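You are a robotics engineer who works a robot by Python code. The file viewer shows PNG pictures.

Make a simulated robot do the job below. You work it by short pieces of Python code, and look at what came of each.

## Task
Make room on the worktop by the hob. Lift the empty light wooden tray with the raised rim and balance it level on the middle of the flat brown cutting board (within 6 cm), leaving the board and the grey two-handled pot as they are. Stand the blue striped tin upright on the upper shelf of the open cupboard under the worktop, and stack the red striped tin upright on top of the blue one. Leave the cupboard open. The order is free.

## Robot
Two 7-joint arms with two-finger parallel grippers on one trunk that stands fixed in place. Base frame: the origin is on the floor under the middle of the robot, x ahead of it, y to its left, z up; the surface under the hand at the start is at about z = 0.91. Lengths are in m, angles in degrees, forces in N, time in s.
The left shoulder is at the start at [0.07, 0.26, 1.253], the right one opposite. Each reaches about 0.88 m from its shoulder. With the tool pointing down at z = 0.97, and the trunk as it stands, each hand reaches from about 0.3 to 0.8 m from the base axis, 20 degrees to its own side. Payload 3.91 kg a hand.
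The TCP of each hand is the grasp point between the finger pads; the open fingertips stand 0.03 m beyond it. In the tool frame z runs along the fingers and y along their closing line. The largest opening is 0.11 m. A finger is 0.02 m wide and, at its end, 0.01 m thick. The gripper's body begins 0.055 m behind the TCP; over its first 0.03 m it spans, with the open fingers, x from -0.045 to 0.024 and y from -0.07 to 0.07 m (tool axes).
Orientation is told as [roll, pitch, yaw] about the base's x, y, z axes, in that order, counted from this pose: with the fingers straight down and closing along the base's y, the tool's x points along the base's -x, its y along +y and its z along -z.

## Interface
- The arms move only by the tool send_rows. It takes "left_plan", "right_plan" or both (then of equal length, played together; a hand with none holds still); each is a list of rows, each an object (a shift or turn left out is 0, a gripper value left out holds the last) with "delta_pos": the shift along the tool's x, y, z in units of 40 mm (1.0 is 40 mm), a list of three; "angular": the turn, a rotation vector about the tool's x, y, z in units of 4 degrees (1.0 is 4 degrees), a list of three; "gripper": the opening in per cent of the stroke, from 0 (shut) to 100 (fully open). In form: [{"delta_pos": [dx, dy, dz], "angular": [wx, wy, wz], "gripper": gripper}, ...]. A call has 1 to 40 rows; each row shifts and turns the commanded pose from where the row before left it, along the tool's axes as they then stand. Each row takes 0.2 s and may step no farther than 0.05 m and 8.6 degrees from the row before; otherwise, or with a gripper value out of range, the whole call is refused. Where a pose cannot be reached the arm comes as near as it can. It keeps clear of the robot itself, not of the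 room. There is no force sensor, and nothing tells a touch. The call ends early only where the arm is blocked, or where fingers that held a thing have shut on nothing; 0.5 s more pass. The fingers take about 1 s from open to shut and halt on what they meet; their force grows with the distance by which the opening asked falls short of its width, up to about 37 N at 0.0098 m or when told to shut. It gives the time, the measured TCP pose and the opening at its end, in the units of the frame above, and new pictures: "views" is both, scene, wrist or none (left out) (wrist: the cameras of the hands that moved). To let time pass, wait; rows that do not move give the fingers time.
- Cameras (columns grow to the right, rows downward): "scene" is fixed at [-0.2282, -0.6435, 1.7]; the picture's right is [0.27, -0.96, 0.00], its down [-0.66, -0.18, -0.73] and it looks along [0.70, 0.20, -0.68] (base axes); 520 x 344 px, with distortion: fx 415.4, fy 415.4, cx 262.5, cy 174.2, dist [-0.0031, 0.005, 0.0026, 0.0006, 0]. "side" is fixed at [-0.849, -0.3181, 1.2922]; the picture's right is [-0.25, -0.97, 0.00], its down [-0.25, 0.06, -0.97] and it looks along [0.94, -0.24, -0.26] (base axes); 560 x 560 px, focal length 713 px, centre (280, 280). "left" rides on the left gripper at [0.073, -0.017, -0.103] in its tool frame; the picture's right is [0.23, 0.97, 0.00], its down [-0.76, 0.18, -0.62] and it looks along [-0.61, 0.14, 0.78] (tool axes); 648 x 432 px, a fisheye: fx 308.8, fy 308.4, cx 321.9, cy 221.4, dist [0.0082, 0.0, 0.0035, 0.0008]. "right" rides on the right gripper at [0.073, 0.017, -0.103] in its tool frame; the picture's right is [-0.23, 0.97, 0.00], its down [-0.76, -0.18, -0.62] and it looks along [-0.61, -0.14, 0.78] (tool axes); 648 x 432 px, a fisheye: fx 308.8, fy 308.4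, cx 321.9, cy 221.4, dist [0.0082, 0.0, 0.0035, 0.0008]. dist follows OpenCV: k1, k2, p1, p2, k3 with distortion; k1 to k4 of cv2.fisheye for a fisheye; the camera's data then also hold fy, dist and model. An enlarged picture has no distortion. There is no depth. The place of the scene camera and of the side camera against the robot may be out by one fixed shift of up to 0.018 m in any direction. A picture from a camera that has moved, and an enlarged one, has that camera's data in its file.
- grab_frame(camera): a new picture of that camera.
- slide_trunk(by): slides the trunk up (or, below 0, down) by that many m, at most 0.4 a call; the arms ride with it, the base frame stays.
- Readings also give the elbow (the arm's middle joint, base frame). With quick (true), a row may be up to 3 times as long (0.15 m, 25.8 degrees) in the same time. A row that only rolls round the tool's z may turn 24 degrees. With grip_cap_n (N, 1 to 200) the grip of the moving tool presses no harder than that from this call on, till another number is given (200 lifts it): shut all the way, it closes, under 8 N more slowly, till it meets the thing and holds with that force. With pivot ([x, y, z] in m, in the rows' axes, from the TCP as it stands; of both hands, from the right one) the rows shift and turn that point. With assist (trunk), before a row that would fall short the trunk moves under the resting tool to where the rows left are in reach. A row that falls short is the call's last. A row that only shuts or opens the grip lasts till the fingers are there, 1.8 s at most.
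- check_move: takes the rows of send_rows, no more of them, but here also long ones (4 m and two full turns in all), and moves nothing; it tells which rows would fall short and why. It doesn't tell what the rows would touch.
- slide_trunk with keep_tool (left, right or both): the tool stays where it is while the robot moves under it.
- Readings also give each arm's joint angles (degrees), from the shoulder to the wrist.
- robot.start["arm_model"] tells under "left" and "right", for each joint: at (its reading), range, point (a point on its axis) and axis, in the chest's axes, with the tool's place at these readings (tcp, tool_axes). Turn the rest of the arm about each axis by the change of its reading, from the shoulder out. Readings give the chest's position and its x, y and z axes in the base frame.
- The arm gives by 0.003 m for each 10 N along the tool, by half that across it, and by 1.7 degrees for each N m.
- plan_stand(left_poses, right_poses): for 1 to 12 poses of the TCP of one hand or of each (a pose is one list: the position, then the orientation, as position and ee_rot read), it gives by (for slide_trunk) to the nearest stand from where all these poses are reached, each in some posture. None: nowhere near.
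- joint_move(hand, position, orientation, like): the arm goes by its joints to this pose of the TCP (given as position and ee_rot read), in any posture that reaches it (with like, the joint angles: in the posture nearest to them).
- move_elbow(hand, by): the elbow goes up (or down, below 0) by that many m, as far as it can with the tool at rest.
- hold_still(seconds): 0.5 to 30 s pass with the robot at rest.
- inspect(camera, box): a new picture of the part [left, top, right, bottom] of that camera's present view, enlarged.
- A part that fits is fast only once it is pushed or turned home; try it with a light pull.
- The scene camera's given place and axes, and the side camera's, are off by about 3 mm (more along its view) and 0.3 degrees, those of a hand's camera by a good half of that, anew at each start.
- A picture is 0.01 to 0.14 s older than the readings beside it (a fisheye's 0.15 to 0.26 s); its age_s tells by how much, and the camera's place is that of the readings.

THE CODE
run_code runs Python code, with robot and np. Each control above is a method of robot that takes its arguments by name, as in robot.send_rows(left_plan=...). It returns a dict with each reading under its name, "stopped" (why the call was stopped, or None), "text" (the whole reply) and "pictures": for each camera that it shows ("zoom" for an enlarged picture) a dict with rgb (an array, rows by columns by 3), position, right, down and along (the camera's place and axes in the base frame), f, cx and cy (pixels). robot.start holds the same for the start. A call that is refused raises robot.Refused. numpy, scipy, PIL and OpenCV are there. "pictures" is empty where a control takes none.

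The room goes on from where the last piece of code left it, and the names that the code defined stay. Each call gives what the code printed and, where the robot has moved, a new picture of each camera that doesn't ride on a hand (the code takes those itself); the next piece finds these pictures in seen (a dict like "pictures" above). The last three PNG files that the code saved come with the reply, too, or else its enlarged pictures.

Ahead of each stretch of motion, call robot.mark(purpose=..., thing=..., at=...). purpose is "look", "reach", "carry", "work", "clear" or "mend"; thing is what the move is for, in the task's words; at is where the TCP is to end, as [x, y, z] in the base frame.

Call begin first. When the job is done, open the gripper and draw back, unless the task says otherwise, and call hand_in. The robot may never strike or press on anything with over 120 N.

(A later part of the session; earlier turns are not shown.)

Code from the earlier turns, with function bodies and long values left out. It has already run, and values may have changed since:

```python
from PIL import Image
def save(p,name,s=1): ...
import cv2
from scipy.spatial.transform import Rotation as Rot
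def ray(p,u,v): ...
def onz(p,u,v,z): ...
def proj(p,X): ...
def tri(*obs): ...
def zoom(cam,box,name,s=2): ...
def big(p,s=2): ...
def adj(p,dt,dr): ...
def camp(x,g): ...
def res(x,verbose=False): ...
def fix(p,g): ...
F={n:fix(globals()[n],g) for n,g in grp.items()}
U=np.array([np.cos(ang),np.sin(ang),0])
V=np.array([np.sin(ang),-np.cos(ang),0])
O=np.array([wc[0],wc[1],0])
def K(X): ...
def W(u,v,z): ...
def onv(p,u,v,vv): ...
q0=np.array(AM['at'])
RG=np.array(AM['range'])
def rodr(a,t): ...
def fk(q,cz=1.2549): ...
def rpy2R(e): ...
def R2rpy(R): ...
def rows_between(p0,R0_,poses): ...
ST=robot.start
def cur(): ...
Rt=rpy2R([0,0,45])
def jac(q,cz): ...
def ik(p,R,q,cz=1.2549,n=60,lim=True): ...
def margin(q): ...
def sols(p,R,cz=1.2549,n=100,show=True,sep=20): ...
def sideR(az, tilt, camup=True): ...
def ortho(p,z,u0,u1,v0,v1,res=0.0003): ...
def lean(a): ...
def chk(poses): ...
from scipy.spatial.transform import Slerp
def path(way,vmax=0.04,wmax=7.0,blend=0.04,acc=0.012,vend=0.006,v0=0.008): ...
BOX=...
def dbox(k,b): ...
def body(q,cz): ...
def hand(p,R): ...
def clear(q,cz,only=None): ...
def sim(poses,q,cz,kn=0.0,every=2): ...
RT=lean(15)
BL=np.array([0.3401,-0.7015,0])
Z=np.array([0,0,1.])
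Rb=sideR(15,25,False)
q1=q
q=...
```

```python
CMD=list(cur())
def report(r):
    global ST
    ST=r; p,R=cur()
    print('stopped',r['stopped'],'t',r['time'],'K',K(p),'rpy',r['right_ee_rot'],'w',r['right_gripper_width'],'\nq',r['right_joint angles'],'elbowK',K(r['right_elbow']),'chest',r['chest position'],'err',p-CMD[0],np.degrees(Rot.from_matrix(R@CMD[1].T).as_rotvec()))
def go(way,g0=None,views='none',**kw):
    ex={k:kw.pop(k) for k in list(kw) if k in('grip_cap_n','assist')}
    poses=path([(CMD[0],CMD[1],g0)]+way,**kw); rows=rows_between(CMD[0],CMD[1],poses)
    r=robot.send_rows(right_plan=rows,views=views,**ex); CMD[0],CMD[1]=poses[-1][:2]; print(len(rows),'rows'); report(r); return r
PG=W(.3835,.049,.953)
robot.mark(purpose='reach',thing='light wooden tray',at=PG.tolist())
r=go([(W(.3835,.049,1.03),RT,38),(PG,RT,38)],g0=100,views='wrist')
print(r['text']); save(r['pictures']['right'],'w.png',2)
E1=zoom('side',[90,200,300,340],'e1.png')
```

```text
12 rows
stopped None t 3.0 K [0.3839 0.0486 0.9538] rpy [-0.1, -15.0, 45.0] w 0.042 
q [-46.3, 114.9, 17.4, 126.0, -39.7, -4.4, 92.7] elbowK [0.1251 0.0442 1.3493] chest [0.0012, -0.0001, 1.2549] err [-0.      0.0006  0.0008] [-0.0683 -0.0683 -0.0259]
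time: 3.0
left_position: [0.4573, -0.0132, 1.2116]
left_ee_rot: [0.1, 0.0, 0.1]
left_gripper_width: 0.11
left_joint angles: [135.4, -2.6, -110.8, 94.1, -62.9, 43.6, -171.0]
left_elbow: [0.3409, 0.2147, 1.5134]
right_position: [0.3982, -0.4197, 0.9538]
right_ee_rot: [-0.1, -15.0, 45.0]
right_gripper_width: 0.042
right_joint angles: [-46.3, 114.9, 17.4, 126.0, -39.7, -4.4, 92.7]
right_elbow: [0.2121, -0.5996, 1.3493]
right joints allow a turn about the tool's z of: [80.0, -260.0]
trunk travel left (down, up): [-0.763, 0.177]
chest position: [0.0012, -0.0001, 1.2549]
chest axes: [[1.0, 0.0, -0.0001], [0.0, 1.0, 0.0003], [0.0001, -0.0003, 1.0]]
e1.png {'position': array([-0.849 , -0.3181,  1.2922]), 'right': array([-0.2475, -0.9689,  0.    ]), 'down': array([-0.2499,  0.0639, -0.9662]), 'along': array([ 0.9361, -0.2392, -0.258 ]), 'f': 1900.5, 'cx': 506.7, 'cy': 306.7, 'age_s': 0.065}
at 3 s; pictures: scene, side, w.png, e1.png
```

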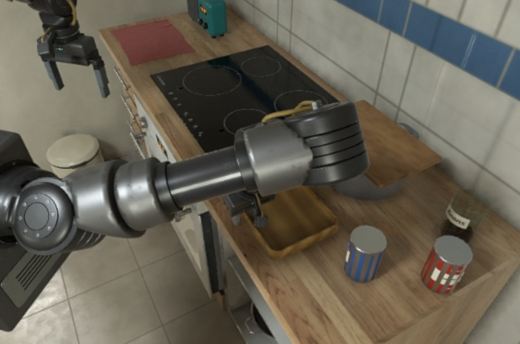

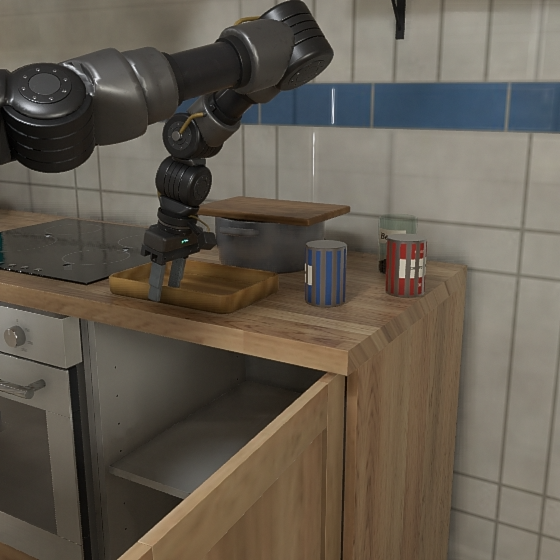

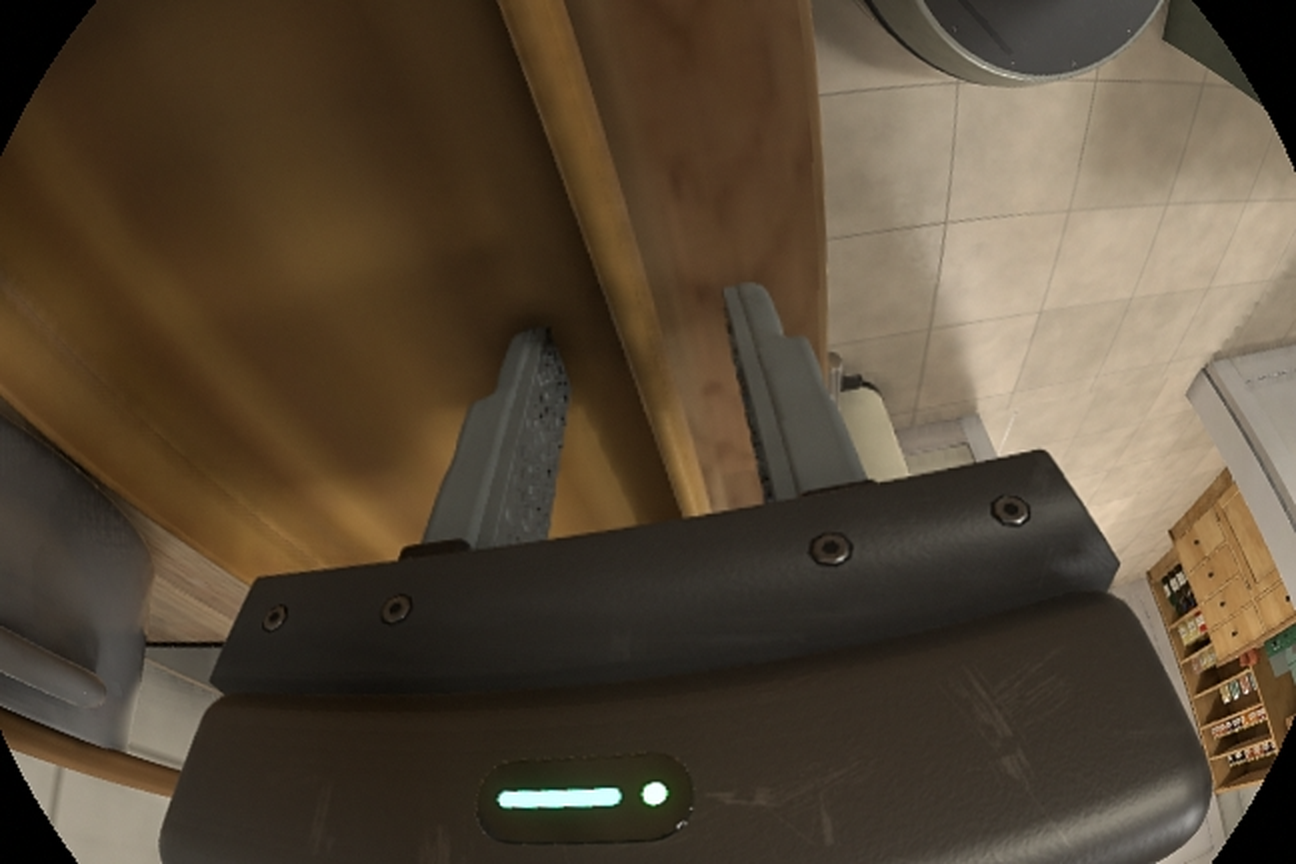

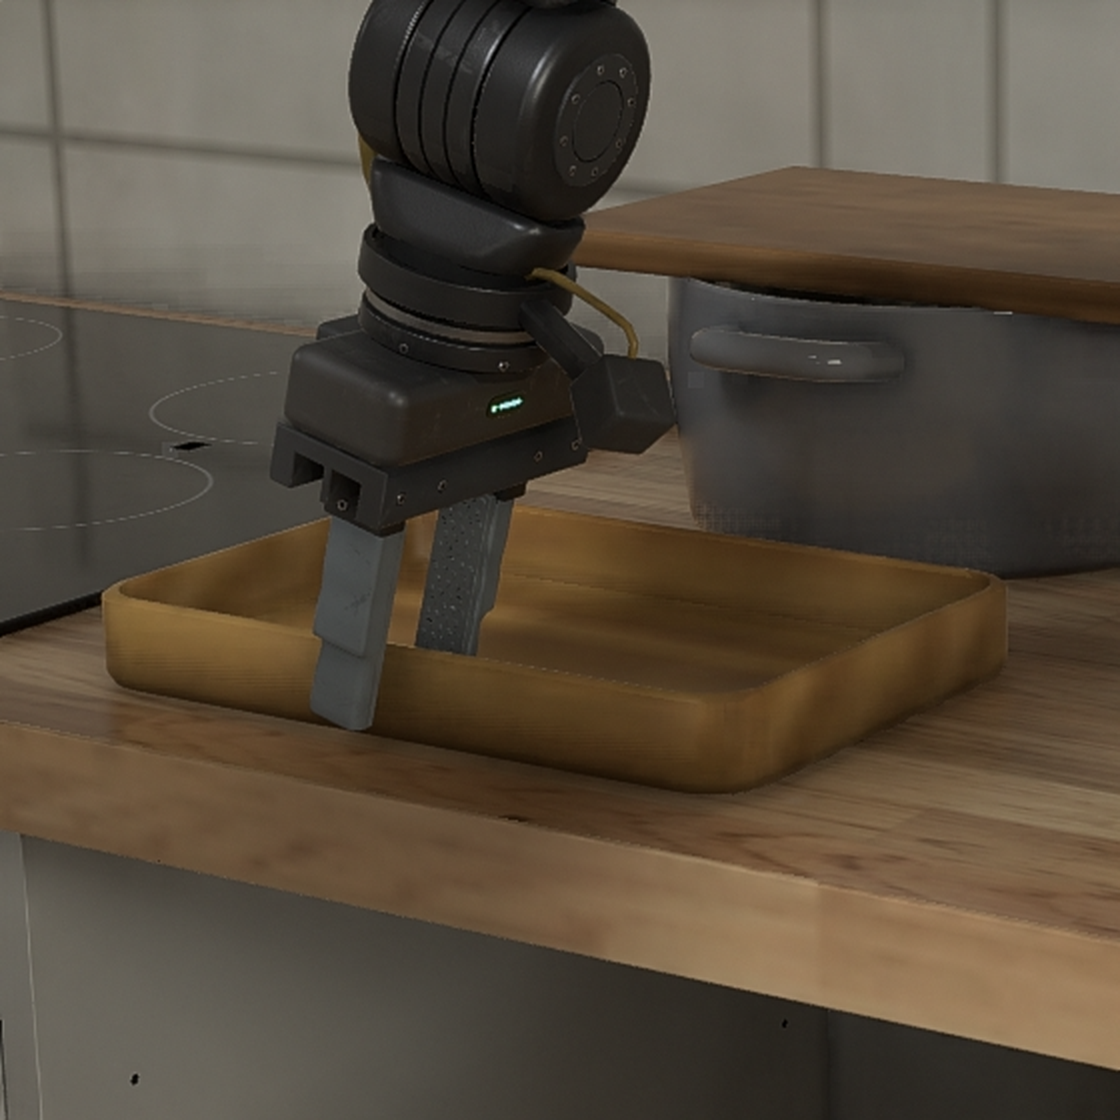

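```python
def grip(g,**kw):
    r=robot.send_rows(right_plan=[{'gripper':g}],**kw); report(r); return r
r=grip(0)
E1=zoom('side',[90,200,300,340],'e1.png')
if 0.002<r['right_gripper_width']<0.012:
    robot.mark(purpose='carry',thing='light wooden tray',at=W(.3835,.324,1.079).tolist())
    r=go([(W(.3835,.049,1.03),RT),(W(.3835,.075,1.12),RT)],vmax=0.03,acc=0.007,v0=0.004,views='wrist')
    save(r['pictures']['right'],'w.png',2)
    E2=zoom('side',[90,100,360,280],'e2.png')
```

```text
stopped None t 4.0 K [0.3839 0.0487 0.9535] rpy [0.0, -15.0, 45.0] w 0.0056 
q [-46.3, 114.8, 17.4, 125.9, -39.6, -4.3, 92.5] elbowK [0.1245 0.0447 1.3453] chest [0.0011, 0.0001, 1.2549] err [0.0001 0.0005 0.0005] [ 0.  0. -0.]
e1.png {'position': array([-0.849 , -0.3181,  1.2922]), 'right': array([-0.2475, -0.9689,  0.    ]), 'down': array([-0.2499,  0.0639, -0.9662]), 'along': array([ 0.9361, -0.2392, -0.258 ]), 'f': 1900.5, 'cx': 506.7, 'cy': 306.7, 'age_s': 0.066}
11 rows
stopped None t 6.6 K [0.3841 0.0758 1.1213] rpy [0.1, -15.1, 44.9] w 0.0056 
q [-16.7, 118.3, 17.7, 123.3, -57.4, 21.1, 96.0] elbowK [ 0.0884 -0.0044  1.4235] chest [0.0001, 0.0003, 1.2526] err [ 0.001  -0.0001  0.0013] [ 0.139  -0.0025 -0.074 ]
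e2.png {'position': array([-0.849 , -0.3181,  1.2922]), 'right': array([-0.2475, -0.9689,  0.    ]), 'down': array([-0.2499,  0.0639, -0.9662]), 'along': array([ 0.9361, -0.2392, -0.258 ]), 'f': 1478.2, 'cx': 394.1, 'cy': 466.7, 'age_s': 0.062}
at 7 s; pictures: scene, side, e1.png, w.png, e2.png
```

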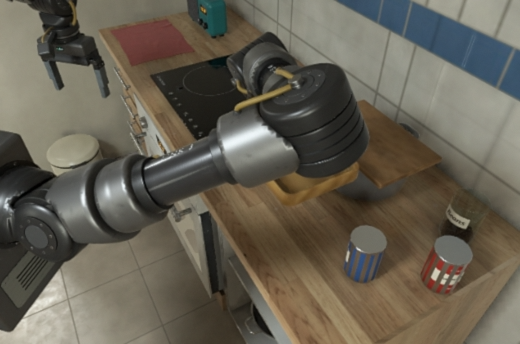

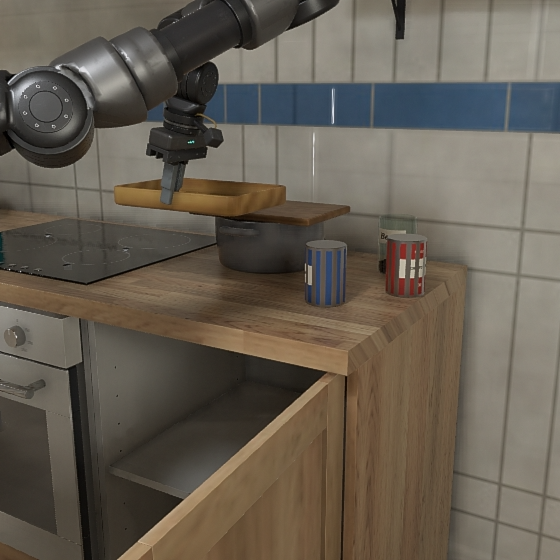

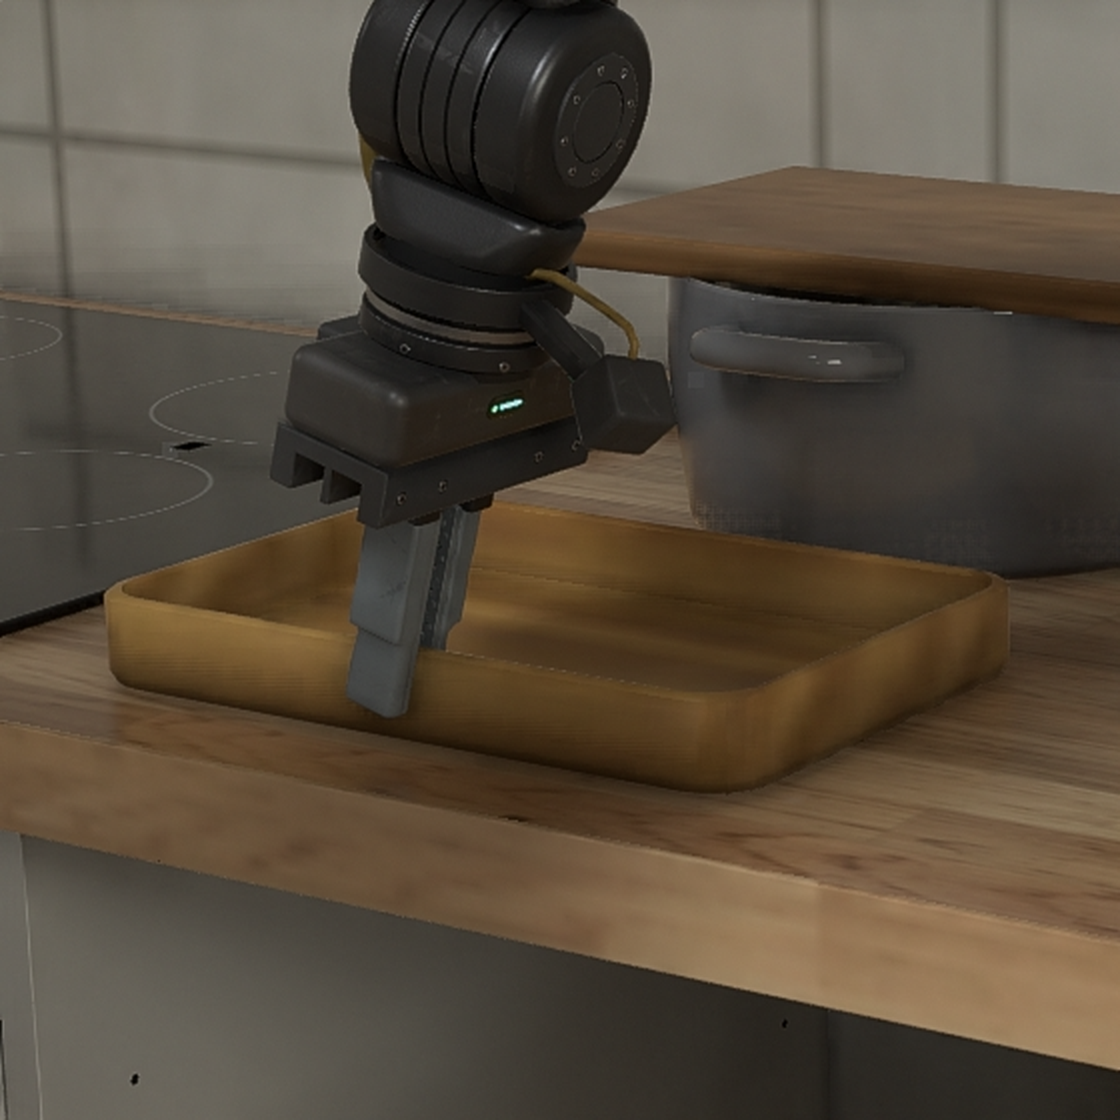

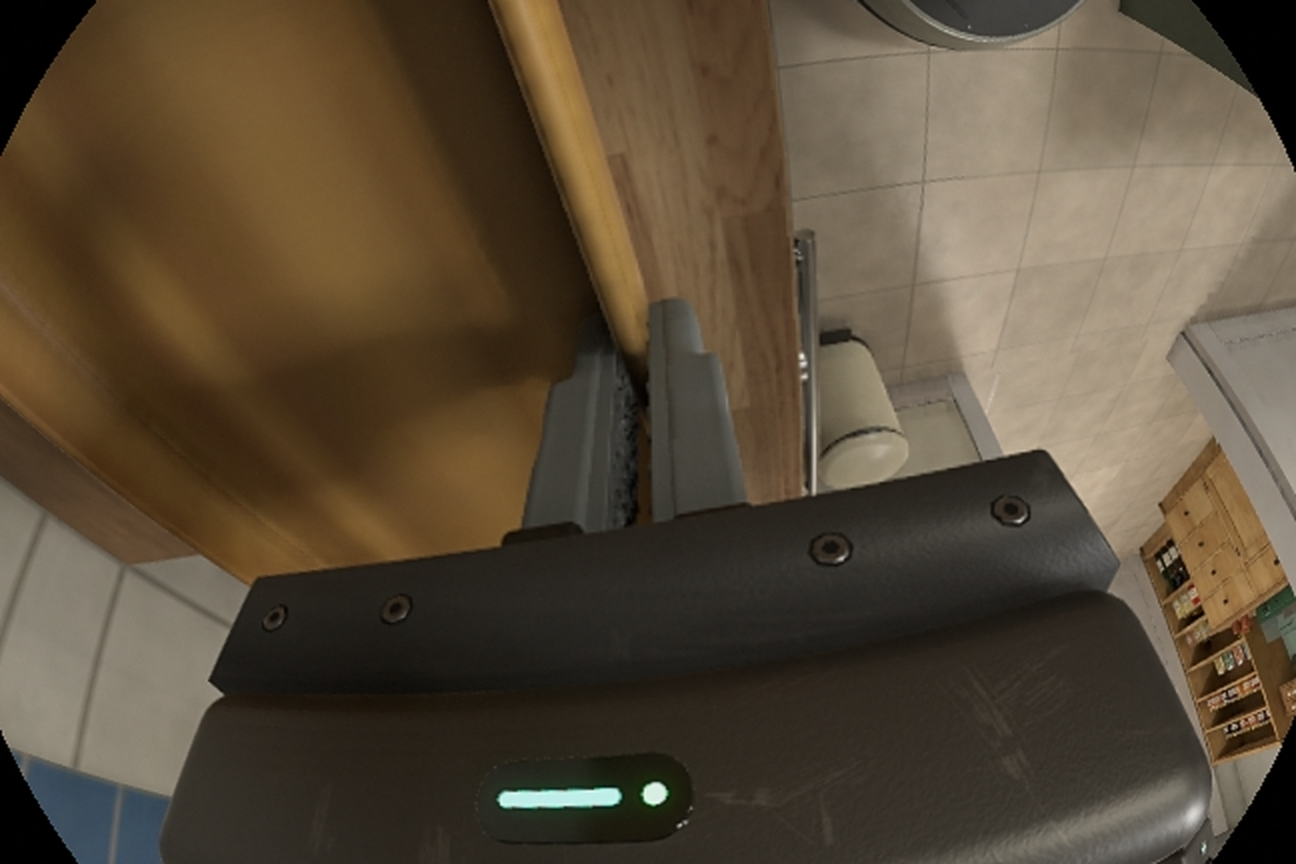

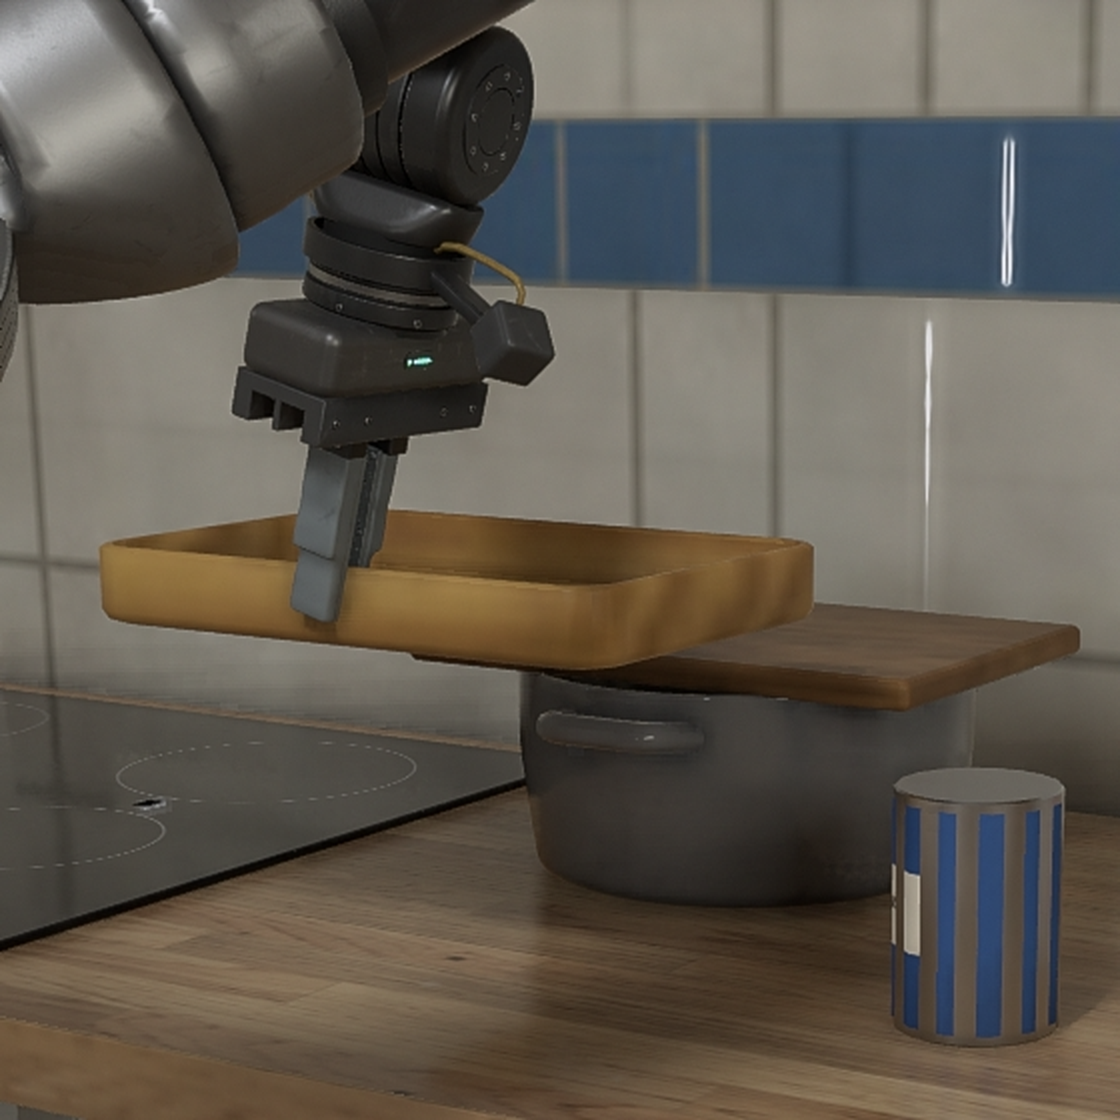

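```python
def rrect(u0,u1,v0,v1,r,z):
    out=[]
    for (cu,cv,a0) in[(u1-r,v1-r,0),(u0+r,v1-r,90),(u0+r,v0+r,180),(u1-r,v0+r,270)]:
        for a in np.radians(np.linspace(a0,a0+90,7)): out.append(W(cu+r*np.cos(a),cv+r*np.sin(a),z))
    return np.array(out+[out[0]])
def overlay(p,curves,name):
    im=np.asarray(p['rgb']).astype('uint8').copy()
    for c in curves: cv2.polylines(im,[np.round(proj(p,c)*16).astype('int32')],False,(0,255,0),1,cv2.LINE_AA,4)
    Image.fromarray(im).save(name)
d=cur()[0]-W(.3839,.0487,.9535)
overlay(fix(E2,'side'),[rrect(.249,.528,.0455,.2355,.02,z)+d for z in(.91,.943)]+[rrect(.24,.535,.318,.512,.002,1.035)],'o.png')
overlay(fix(E1,'side'),[rrect(.249,.528,.0455,.2355,.02,z) for z in(.91,.943)]+[rrect(.24,.535,.318,.512,.002,1.035)],'o0.png')
```

```text
at 7 s; pictures: o.png, o0.png
```

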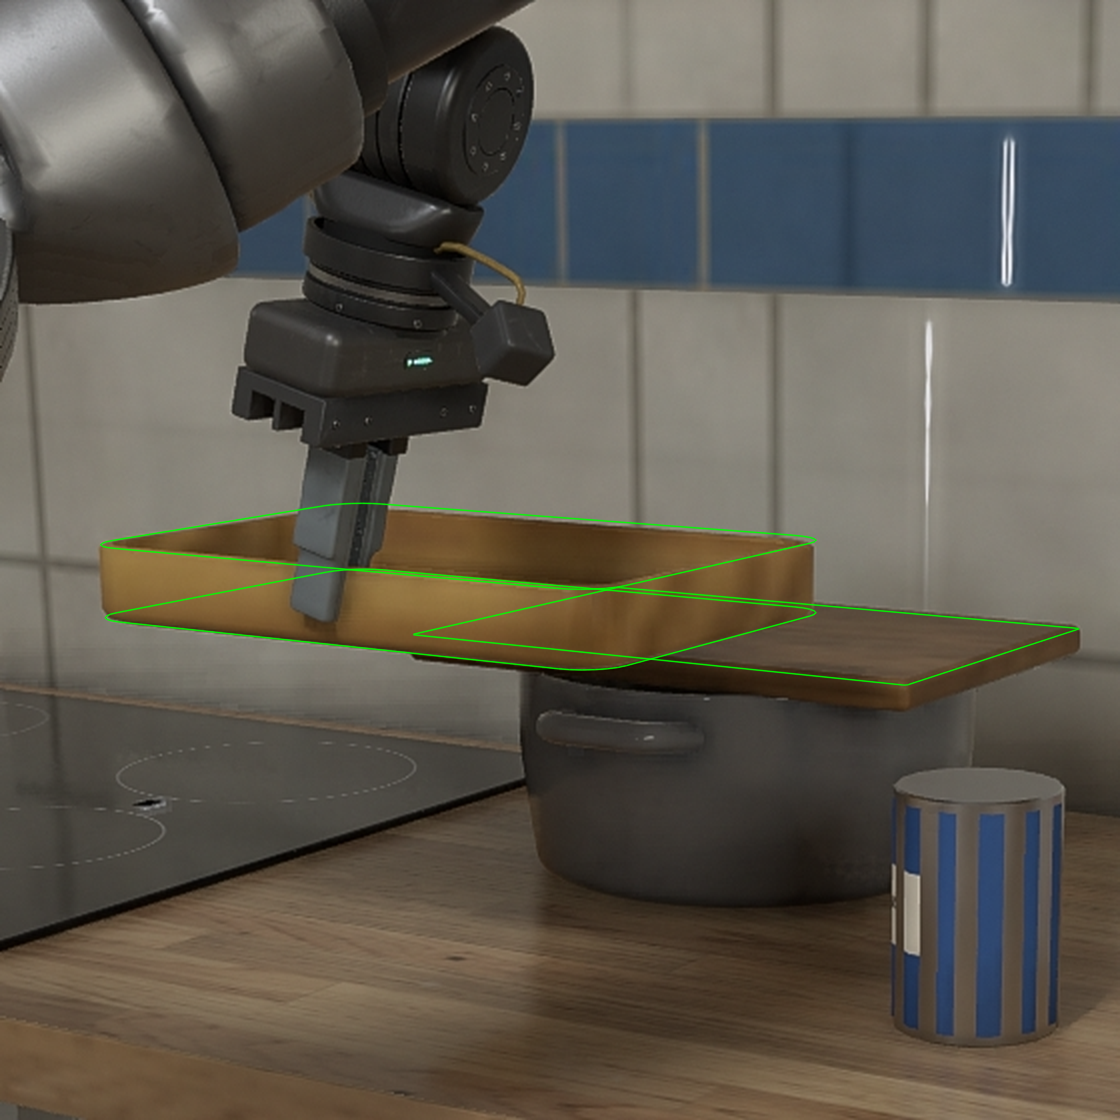

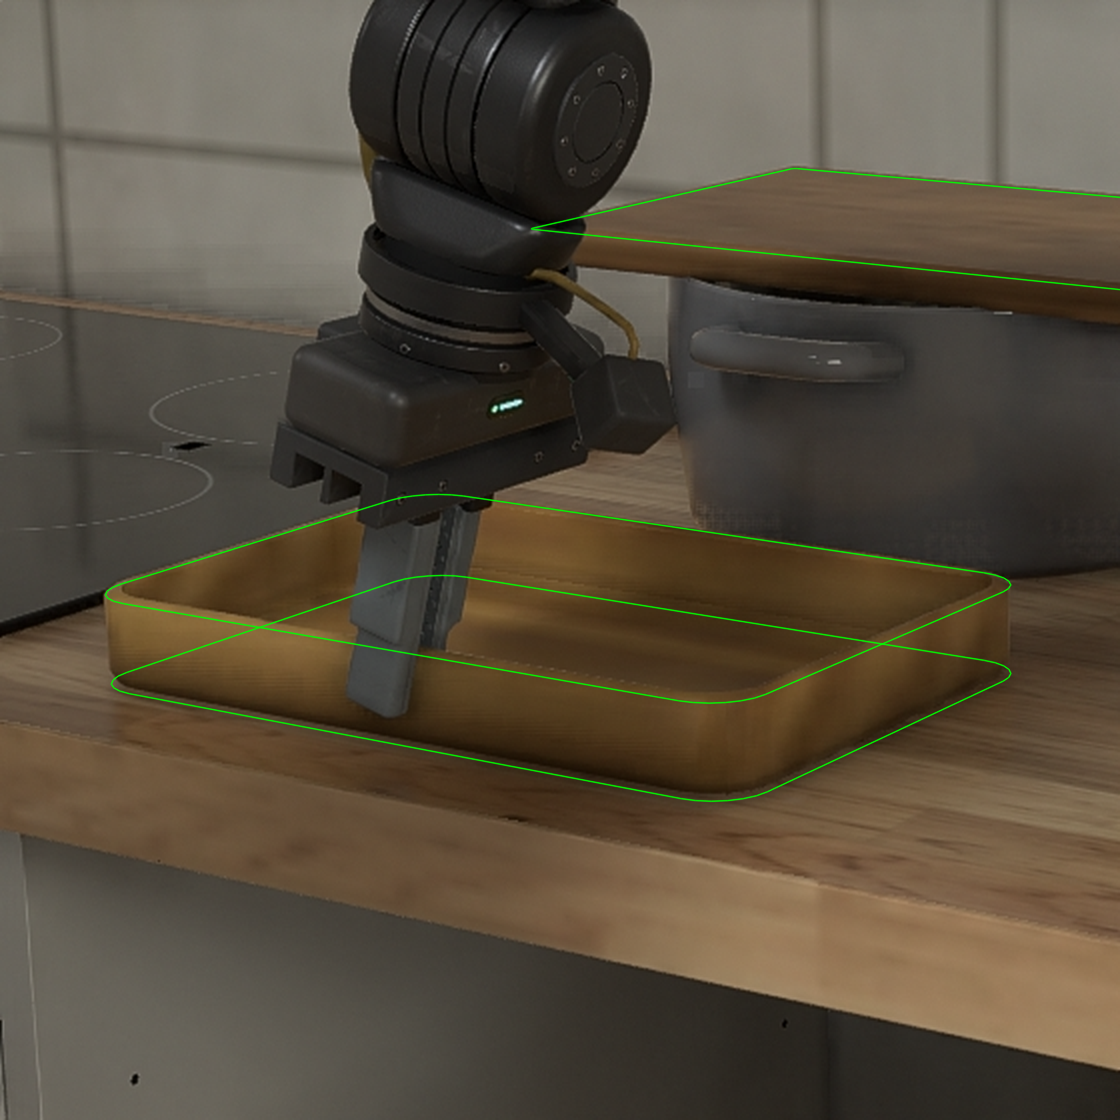

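```python
RT2=Rot.from_rotvec(-U*np.radians(0.5)).as_matrix()@RT
way=[(W(.383,.3235,1.108),RT2),(W(.383,.3235,1.0795),RT2)]
t=chk(way); print(t)
if 'every' in t:
    r=go(way,vmax=0.035,acc=0.008,v0=0.005,vend=0.003,blend=0.025,views='wrist')
    save(r['pictures']['right'],'w.png',2)
    E2=zoom('side',[170,130,370,270],'e2.png')
    E3=zoom('scene',[290,70,470,210],'e3.png')
```

```text
every row is in reach
13 rows
stopped None t 9.5 K [0.3823 0.3235 1.081 ] rpy [-0.4, -15.1, 45.1] w 0.0056 
q [-56.1, 134.0, 16.7, 56.7, -40.6, 51.5, 67.2] elbowK [0.2469 0.0625 1.3771] chest [-0.0001, 0.0002, 1.2526] err [-0.0005 -0.0005  0.0015] [ 0.1514  0.0095 -0.0034]
e2.png {'position': array([-0.849 , -0.3181,  1.2922]), 'right': array([-0.2475, -0.9689,  0.    ]), 'down': array([-0.2499,  0.0639, -0.9662]), 'along': array([ 0.9361, -0.2392, -0.258 ]), 'f': 1995.6, 'cx': 308.0, 'cy': 504.0, 'age_s': 0.098}
e3.png {'position': array([-0.2282, -0.6435,  1.7   ]), 'right': array([ 0.2703, -0.9628,  0.    ]), 'down': array([-0.6588, -0.185 , -0.7292]), 'along': array([ 0.7021,  0.1971, -0.6843]), 'f': 1025.3, 'cx': -30.3, 'cy': 258.3, 'age_s': 0.071}
at 10 s; pictures: scene, side, w.png, e2.png, e3.png
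```

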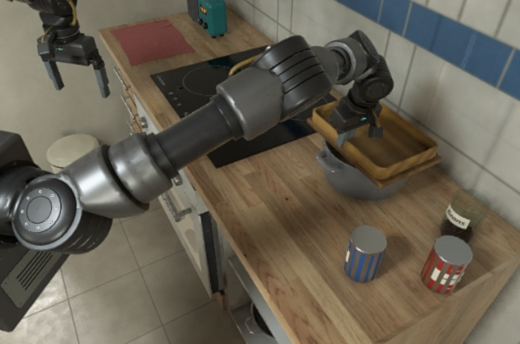

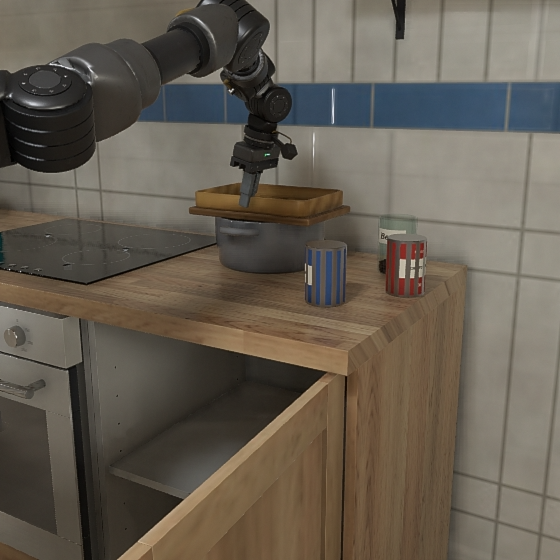

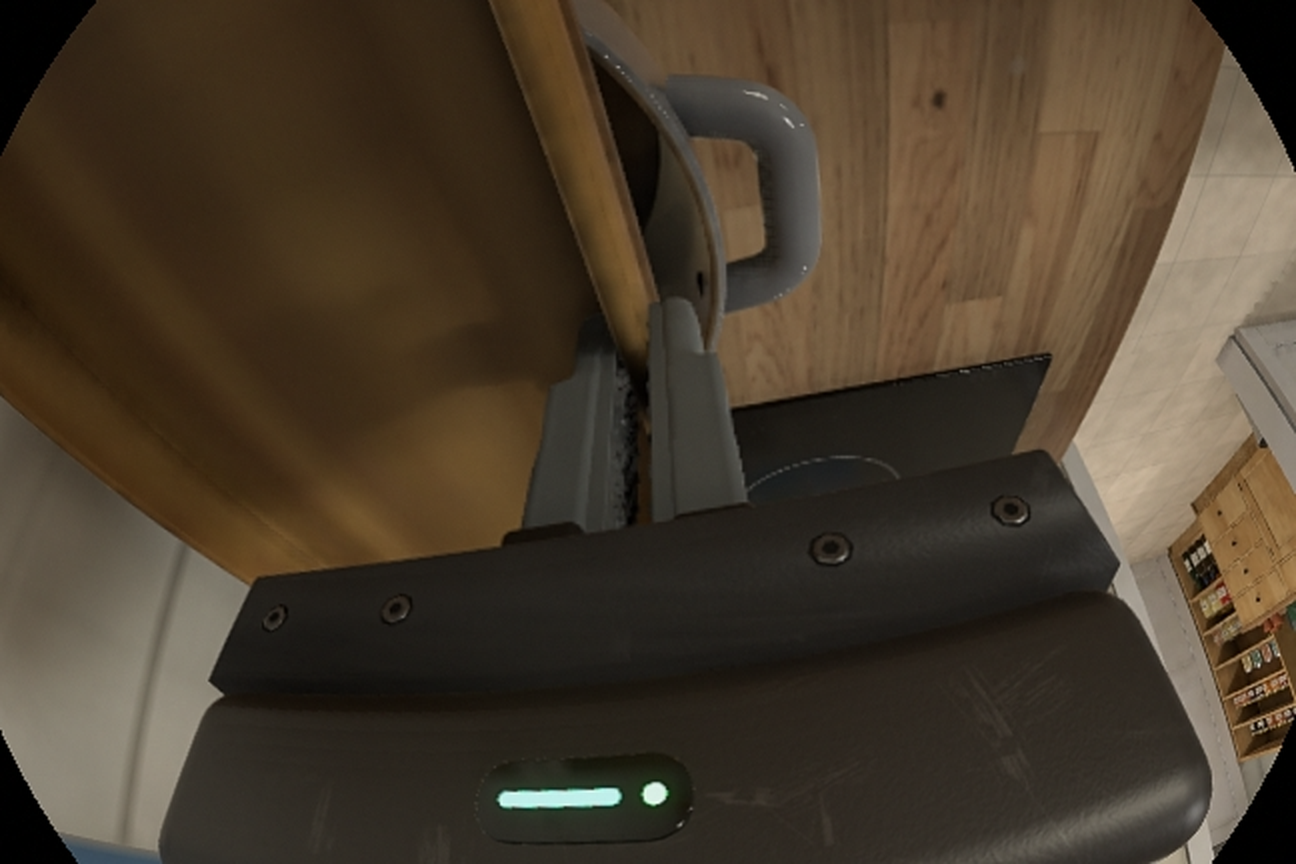

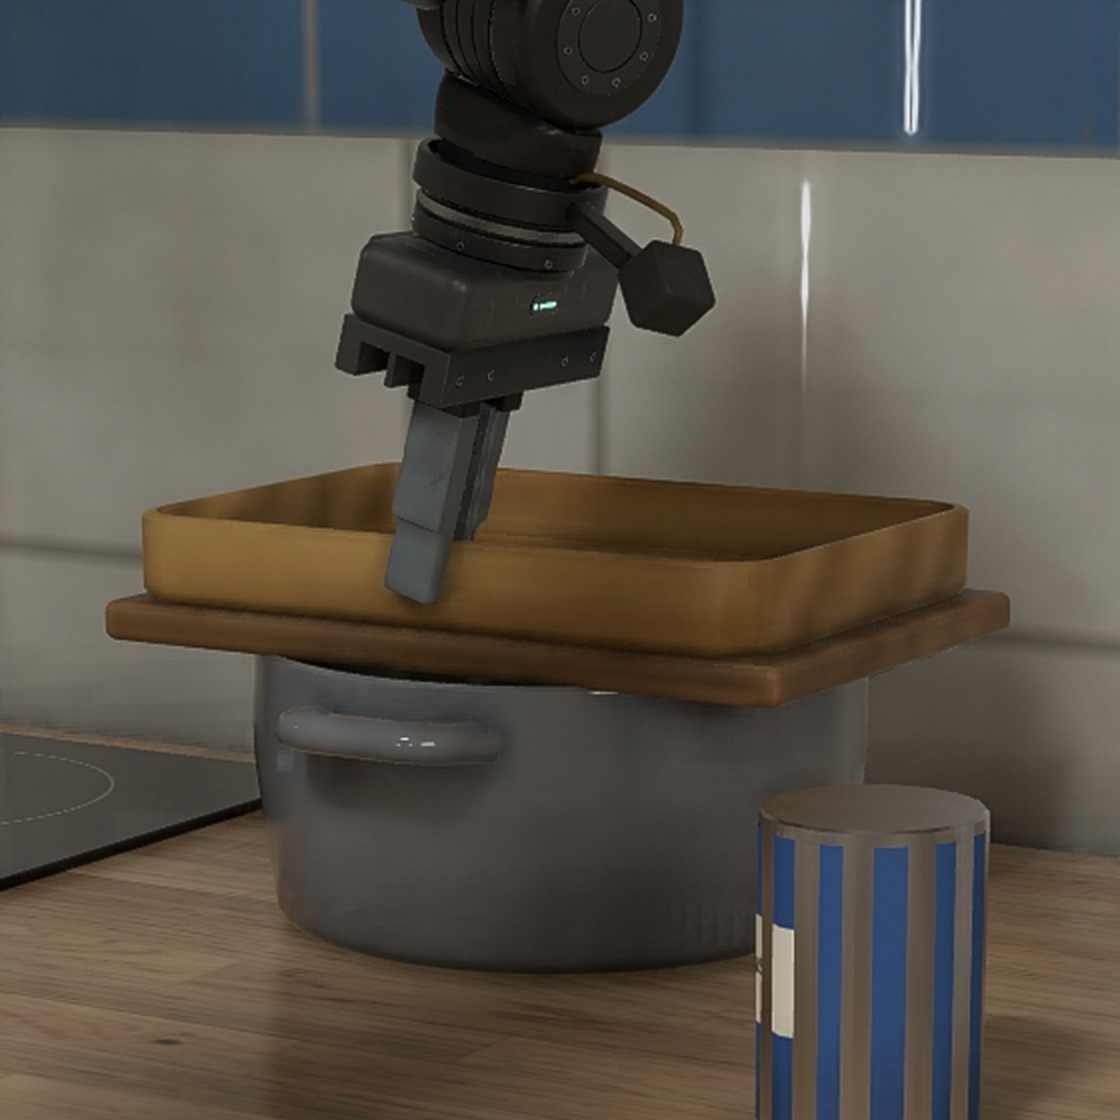

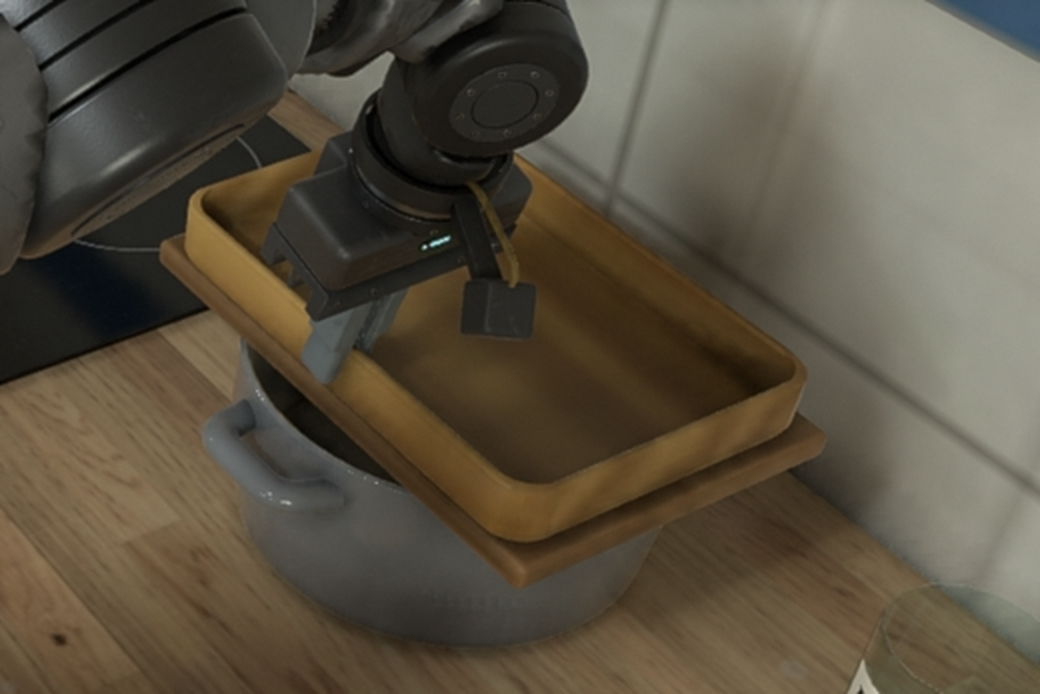

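```python
BOX['board']=([.24,.29,.91],[.535,.52,1.07])
def hand(p,R):
    S=[('wrist',p+R@np.array([0,0,-.135]),.042),('cam',p+R@np.array([.080,.019,-.112]),.02)]
    for y in(-.07,.07):
        for x in(-.045,.024): S.append(('body',p+R@np.array([x,y,-.055]),0)); S.append(('body',p+R@np.array([x,y*.8,-.105]),0))
        for x in(-.01,.01): S.append(('tip',p+R@np.array([x,y,.03]),0))
    return S
cz=1.2526; TILT=22
def gp(c,zb,R): return np.array([c[0],c[1],zb+0.070])-0.007*R[:,2]
qn=np.array(ST['right_joint angles'])
for az in(0,-10):
  Rb=sideR(az,TILT,False); Gb=gp(BL,.91,Rb)
  way=[(W(.383,.3235,1.15),RT2),(W(.33,.2,1.15),Slerp([0,1],Rot.from_matrix([RT2,Rb]))(0.35).as_matrix()),(Gb-.11*Rb[:,2],Rb),(Gb,Rb)]
  for kn in(0,3):
    print(az,kn); q=sim(path([tuple(CMD)]+way),qn,cz,kn,every=3)
  print(chk(way))
print('grasp postures'); S=sols(Gb,Rb,cz)
```

```text
0 0
0 [0.38 0.32 1.09] [-55 134  16  56 -41  52  67] True el [0.25 0.06 1.38] 0.152 ('fore', 'board') 0.0 ('tip', 'board')
3 [0.37 0.29 1.15] [-36 126  18  76 -51  36  74] True el [0.16 0.03 1.42] 0.205 ('fore', 'board') 0.054 ('tip', 'board')
6 [0.34 0.21 1.15] [ -6 105  15 108 -63   5  95] True el [ 0.04 -0.01  1.35] 0.226 ('fore', 'board') 0.061 ('tip', 'board')
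8 [0.3  0.19 1.13] [-21  84  50 121 -84 -13 105] False el [ 0.01 -0.02  1.23] 0.236 ('fore', 'board') 0.062 ('tip', 'board')
9 [0.28 0.17 1.12] [-35  79  63 127 -84 -19 109] False el [-0.01 -0.04  1.21] 0.234 ('upper', 'top') 0.064 ('tip', 'board')
12 [0.23 0.14 1.08] [-38  61  68 139 -83 -37 117] True el [-0.04 -0.12  1.12] 0.178 ('upper', 'top') 0.112 ('tip', 'board')
15 [0.17 0.11 1.04] [-31  34  70 143 -75 -51 100] True el [-0.   -0.23  0.99] 0.057 ('upper', 'doorB') 0.088 ('cam', 'top')
18 [0.14 0.16 1.  ] [ -7  14  75 129 -63 -53  55] True el [ 0.15 -0.23  0.9 ] 0.059 ('upper', 'doorA') 0.037 ('cam', 'top')
21 [0.14 0.2  0.98] [  1  13  75 120 -54 -54  38] True el [ 0.19 -0.21  0.89] 0.049 ('fore', 'top') 0.02 ('cam', 'top')
0 3
0 [0.38 0.32 1.09] [-55 134  16  57 -41  52  67] True el [0.25 0.06 1.38] 0.152 ('fore', 'board') 0.0 ('tip', 'board')
3 [0.37 0.29 1.15] [-35 126  18  76 -50  37  75] True el [0.16 0.03 1.42] 0.205 ('fore', 'board') 0.054 ('tip', 'board')
6 [0.34 0.21 1.15] [ -5 106  13 108 -62   5  95] True el [ 0.04 -0.01  1.36] 0.226 ('fore', 'board') 0.061 ('tip', 'board')
8 [0.3  0.19 1.13] [-21  84  50 121 -84 -13 105] False el [ 0.01 -0.02  1.23] 0.236 ('fore', 'board') 0.062 ('tip', 'board')
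9 [0.28 0.17 1.12] [-35  79  63 127 -84 -19 109] False el [-0.01 -0.04  1.21] 0.234 ('upper', 'top') 0.064 ('tip', 'board')
12 [0.23 0.14 1.08] [-39  61  68 139 -83 -37 117] True el [-0.04 -0.12  1.12] 0.179 ('upper', 'top') 0.112 ('tip', 'board')
15 [0.17 0.11 1.04] [-32  34  69 143 -72 -51  99] True el [-0.01 -0.23  1.  ] 0.063 ('upper', 'doorB') 0.088 ('cam', 'top')
18 [0.14 0.16 1.  ] [-10  15  73 129 -58 -53  56] True el [ 0.14 -0.24  0.9 ] 0.047 ('upper', 'doorA') 0.037 ('cam', 'top')
21 [0.14 0.2  0.98] [ -4  15  71 120 -49 -53  40] True el [ 0.17 -0.22  0.89] 0.053 ('fore', 'top') 0.02 ('cam', 'top')
every row is in reach
-10 0
0 [0.38 0.32 1.09] [-55 134  16  56 -41  52  67] True el [0.25 0.06 1.38] 0.152 ('fore', 'board') 0.0 ('tip', 'board')
3 [0.37 0.29 1.15] [-36 126  18  76 -51  36  75] True el [0.17 0.03 1.42] 0.205 ('fore', 'board') 0.054 ('tip', 'board')
6 [0.34 0.22 1.15] [-10 108  16 107 -62   5  97] True el [ 0.05 -0.01  1.37] 0.225 ('fore', 'board') 0.062 ('tip', 'board')
8 [0.31 0.19 1.14] [  6  88  20 120 -84 -14 109] False el [ 0.02 -0.01  1.25] 0.24 ('fore', 'board') 0.066 ('tip', 'board')
9 [0.3  0.18 1.12] [-30  84  56 126 -84 -20 116] False el [ 0.   -0.02  1.23] 0.242 ('fore', 'board') 0.067 ('tip', 'board')
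10 [0.28 0.17 1.11] [-43  81  67 132 -84 -27 122] False el [-0.01 -0.04  1.22] 0.247 ('fore', 'board') 0.071 ('tip', 'board')
12 [0.25 0.15 1.09] [-50  75  68 140 -84 -41 135] True el [-0.03 -0.07  1.2 ] 0.232 ('upper', 'top') 0.099 ('tip', 'board')
14 [0.22 0.13 1.06] [-59  72  65 144 -83 -59 150] False el [-0.05 -0.09  1.19] 0.197 ('fore', 'top') 0.119 ('tip', 'top')
15 [0.2  0.12 1.05] [-66  75  64 144 -84 -69 167] False el [-0.04 -0.07  1.21] 0.182 ('fore', 'top') 0.108 ('cam', 'top')
16 [0.18 0.11 1.04] [-66  63  57 144 -57 -77 137] False el [-0.07 -0.14  1.18] 0.16 ('fore', 'top') 0.083 ('cam', 'top')
17 [0.17 0.11 1.02] [-50  59  48 144 -77 -82 151] False el [-0.06 -0.14  1.12] 0.142 ('fore', 'top') 0.065 ('cam', 'top')
18 [0.16 0.14 1.01] [-61  76  41 137 -84 -87 172] False el [-0.03 -0.07  1.2 ] 0.119 ('fore', 'top') 0.045 ('cam', 'top')
19 [0.15 0.16 1.  ] [-66  88  37 131 -84 -88 172] False el [ 0.01 -0.02  1.23] 0.105 ('fore', 'top') 0.036 ('cam', 'top')
20 [0.15 0.18 0.99] [-66 147 -52 127  41 -84 172] False el [0.31 0.07 1.36] 0.128 ('fore', 'top') 0.057 ('tip', 'board')
21 [0.15 0.19 0.99] [-66 147 -54 124  52 -83 172] False el [0.31 0.07 1.36] 0.135 ('fore', 'top') 0.034 ('tip', 'board')
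22 [0.14 0.2  0.98] [-66 146 -50 123  49 -81 172] False el [0.3  0.07 1.36] 0.124 ('fore', 'top') 0.02 ('tip', 'board')
-10 3
0 [0.38 0.32 1.09] [-55 134  16  57 -41  52  67] True el [0.25 0.06 1.38] 0.152 ('fore', 'board') 0.0 ('tip', 'board')
3 [0.37 0.29 1.15] [-36 126  18  76 -50  36  75] True el [0.17 0.03 1.42] 0.205 ('fore', 'board') 0.054 ('tip', 'board')
6 [0.34 0.22 1.15] [ -9 108  14 107 -60   5  97] True el [ 0.05 -0.01  1.37] 0.225 ('fore', 'board') 0.062 ('tip', 'board')
8 [0.31 0.19 1.14] [  7  88  20 120 -84 -14 109] False el [ 0.02 -0.01  1.25] 0.24 ('fore', 'board') 0.066 ('tip', 'board')
9 [0.3  0.18 1.12] [-30  84  56 126 -84 -20 116] False el [ 0.   -0.02  1.23] 0.242 ('fore', 'board') 0.067 ('tip', 'board')
10 [0.28 0.17 1.11] [-43  81  67 132 -84 -27 122] False el [-0.01 -0.04  1.22] 0.247 ('fore', 'board') 0.071 ('tip', 'board')
11 [0.26 0.16 1.1 ] [-48  78  69 136 -84 -34 129] False el [-0.02 -0.05  1.21] 0.239 ('upper', 'top') 0.081 ('tip', 'board')
12 [0.25 0.15 1.09] [-50  75  68 140 -84 -41 135] True el [-0.03 -0.07  1.2 ] 0.232 ('upper', 'top') 0.099 ('tip', 'board')
14 [0.22 0.13 1.06] [-59  72  65 144 -83 -59 150] False el [-0.05 -0.09  1.19] 0.197 ('fore', 'top') 0.119 ('tip', 'top')
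15 [0.2  0.12 1.05] [-66  75  64 144 -84 -69 167] False el [-0.04 -0.07  1.21] 0.182 ('fore', 'top') 0.108 ('cam', 'top')
16 [0.18 0.11 1.04] [-66  63  57 144 -57 -77 137] False el [-0.07 -0.14  1.18] 0.16 ('fore', 'top') 0.083 ('cam', 'top')
17 [0.17 0.11 1.02] [-47  57  48 144 -78 -82 150] False el [-0.05 -0.15  1.11] 0.142 ('fore', 'top') 0.065 ('cam', 'top')
18 [0.16 0.14 1.01] [-61  76  41 137 -84 -87 172] False el [-0.03 -0.07  1.2 ] 0.119 ('fore', 'top') 0.045 ('cam', 'top')
19 [0.15 0.16 1.  ] [-66  88  37 131 -84 -88 172] False el [ 0.01 -0.02  1.23] 0.105 ('fore', 'top') 0.036 ('cam', 'top')
20 [0.15 0.18 0.99] [-66 147 -52 127  41 -84 172] False el [0.31 0.07 1.36] 0.128 ('fore', 'top') 0.057 ('tip', 'board')
21 [0.15 0.19 0.99] [-66 147 -54 124  52 -83 172] False el [0.31 0.07 1.36] 0.135 ('fore', 'top') 0.034 ('tip', 'board')
22 [0.14 0.2  0.98] [-66 146 -50 123  49 -81 172] False el [0.3  0.07 1.36] 0.124 ('fore', 'top') 0.02 ('tip', 'board')
right hand would fall short: row 3, 4 (row 3: joint 2, 4 at its end (1 is at the shoulder); short by 0.016 m and 5.0 degrees; another posture of the arm reaches the last pose; with assist the robot looks for a place from which the rows are in reach)
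grasp postures
   [ 148  143 -147  122   16  -61   42] m 0 elbowK [ 0.   -0.22  0.99]
   [  74   97 -133  121   57  -67   78] m 14 elbowK [-0.02 -0.05  1.24]
   [  51   96 -113  121   60  -67   81] m 23 elbowK [-0.01 -0.04  1.25]
   [ 14  96 -81 121  62 -68  83] m 22 elbowK [-0.   -0.03  1.26]
   [-61  68  21 122  44 -64  66] m 5 elbowK [-0.06 -0.12  1.16]
   [-41  47  27 122  26 -61  50] m 22 elbowK [-0.04 -0.19  1.05]
   [-12  17  50 123  -5 -60  25] m 21 elbowK [ 0.13 -0.24  0.9 ]
   [ 19   1  81 122 -33 -62   2] m 22 elbowK [ 0.33 -0.18  0.9 ]
   [ 54   3 116 121 -59 -67 -22] m 23 elbowK [ 0.44 -0.05  1.02]
   [154  80 132 121  67 -69  88] m 15 elbowK [ 0.03 -0.    1.28]
   [107  36 133 122  44 -80 172] m 0 elbowK [0.3  0.08 1.32]
   [ 108   35  136  122   26  -80 -172] m 0 elbowK [0.31 0.07 1.32]
   [117  60 143 120  80 -75 109] m 4 elbowK [0.14 0.06 1.31]
   [ 109   34  144  123   -8  -80 -144] m 3 elbowK [0.32 0.07 1.33]
   [ 82  21 147 120 -80 -75 -51] m 0 elbowK [0.4  0.05 1.18]
at 10 s; pictures: scene, side
```

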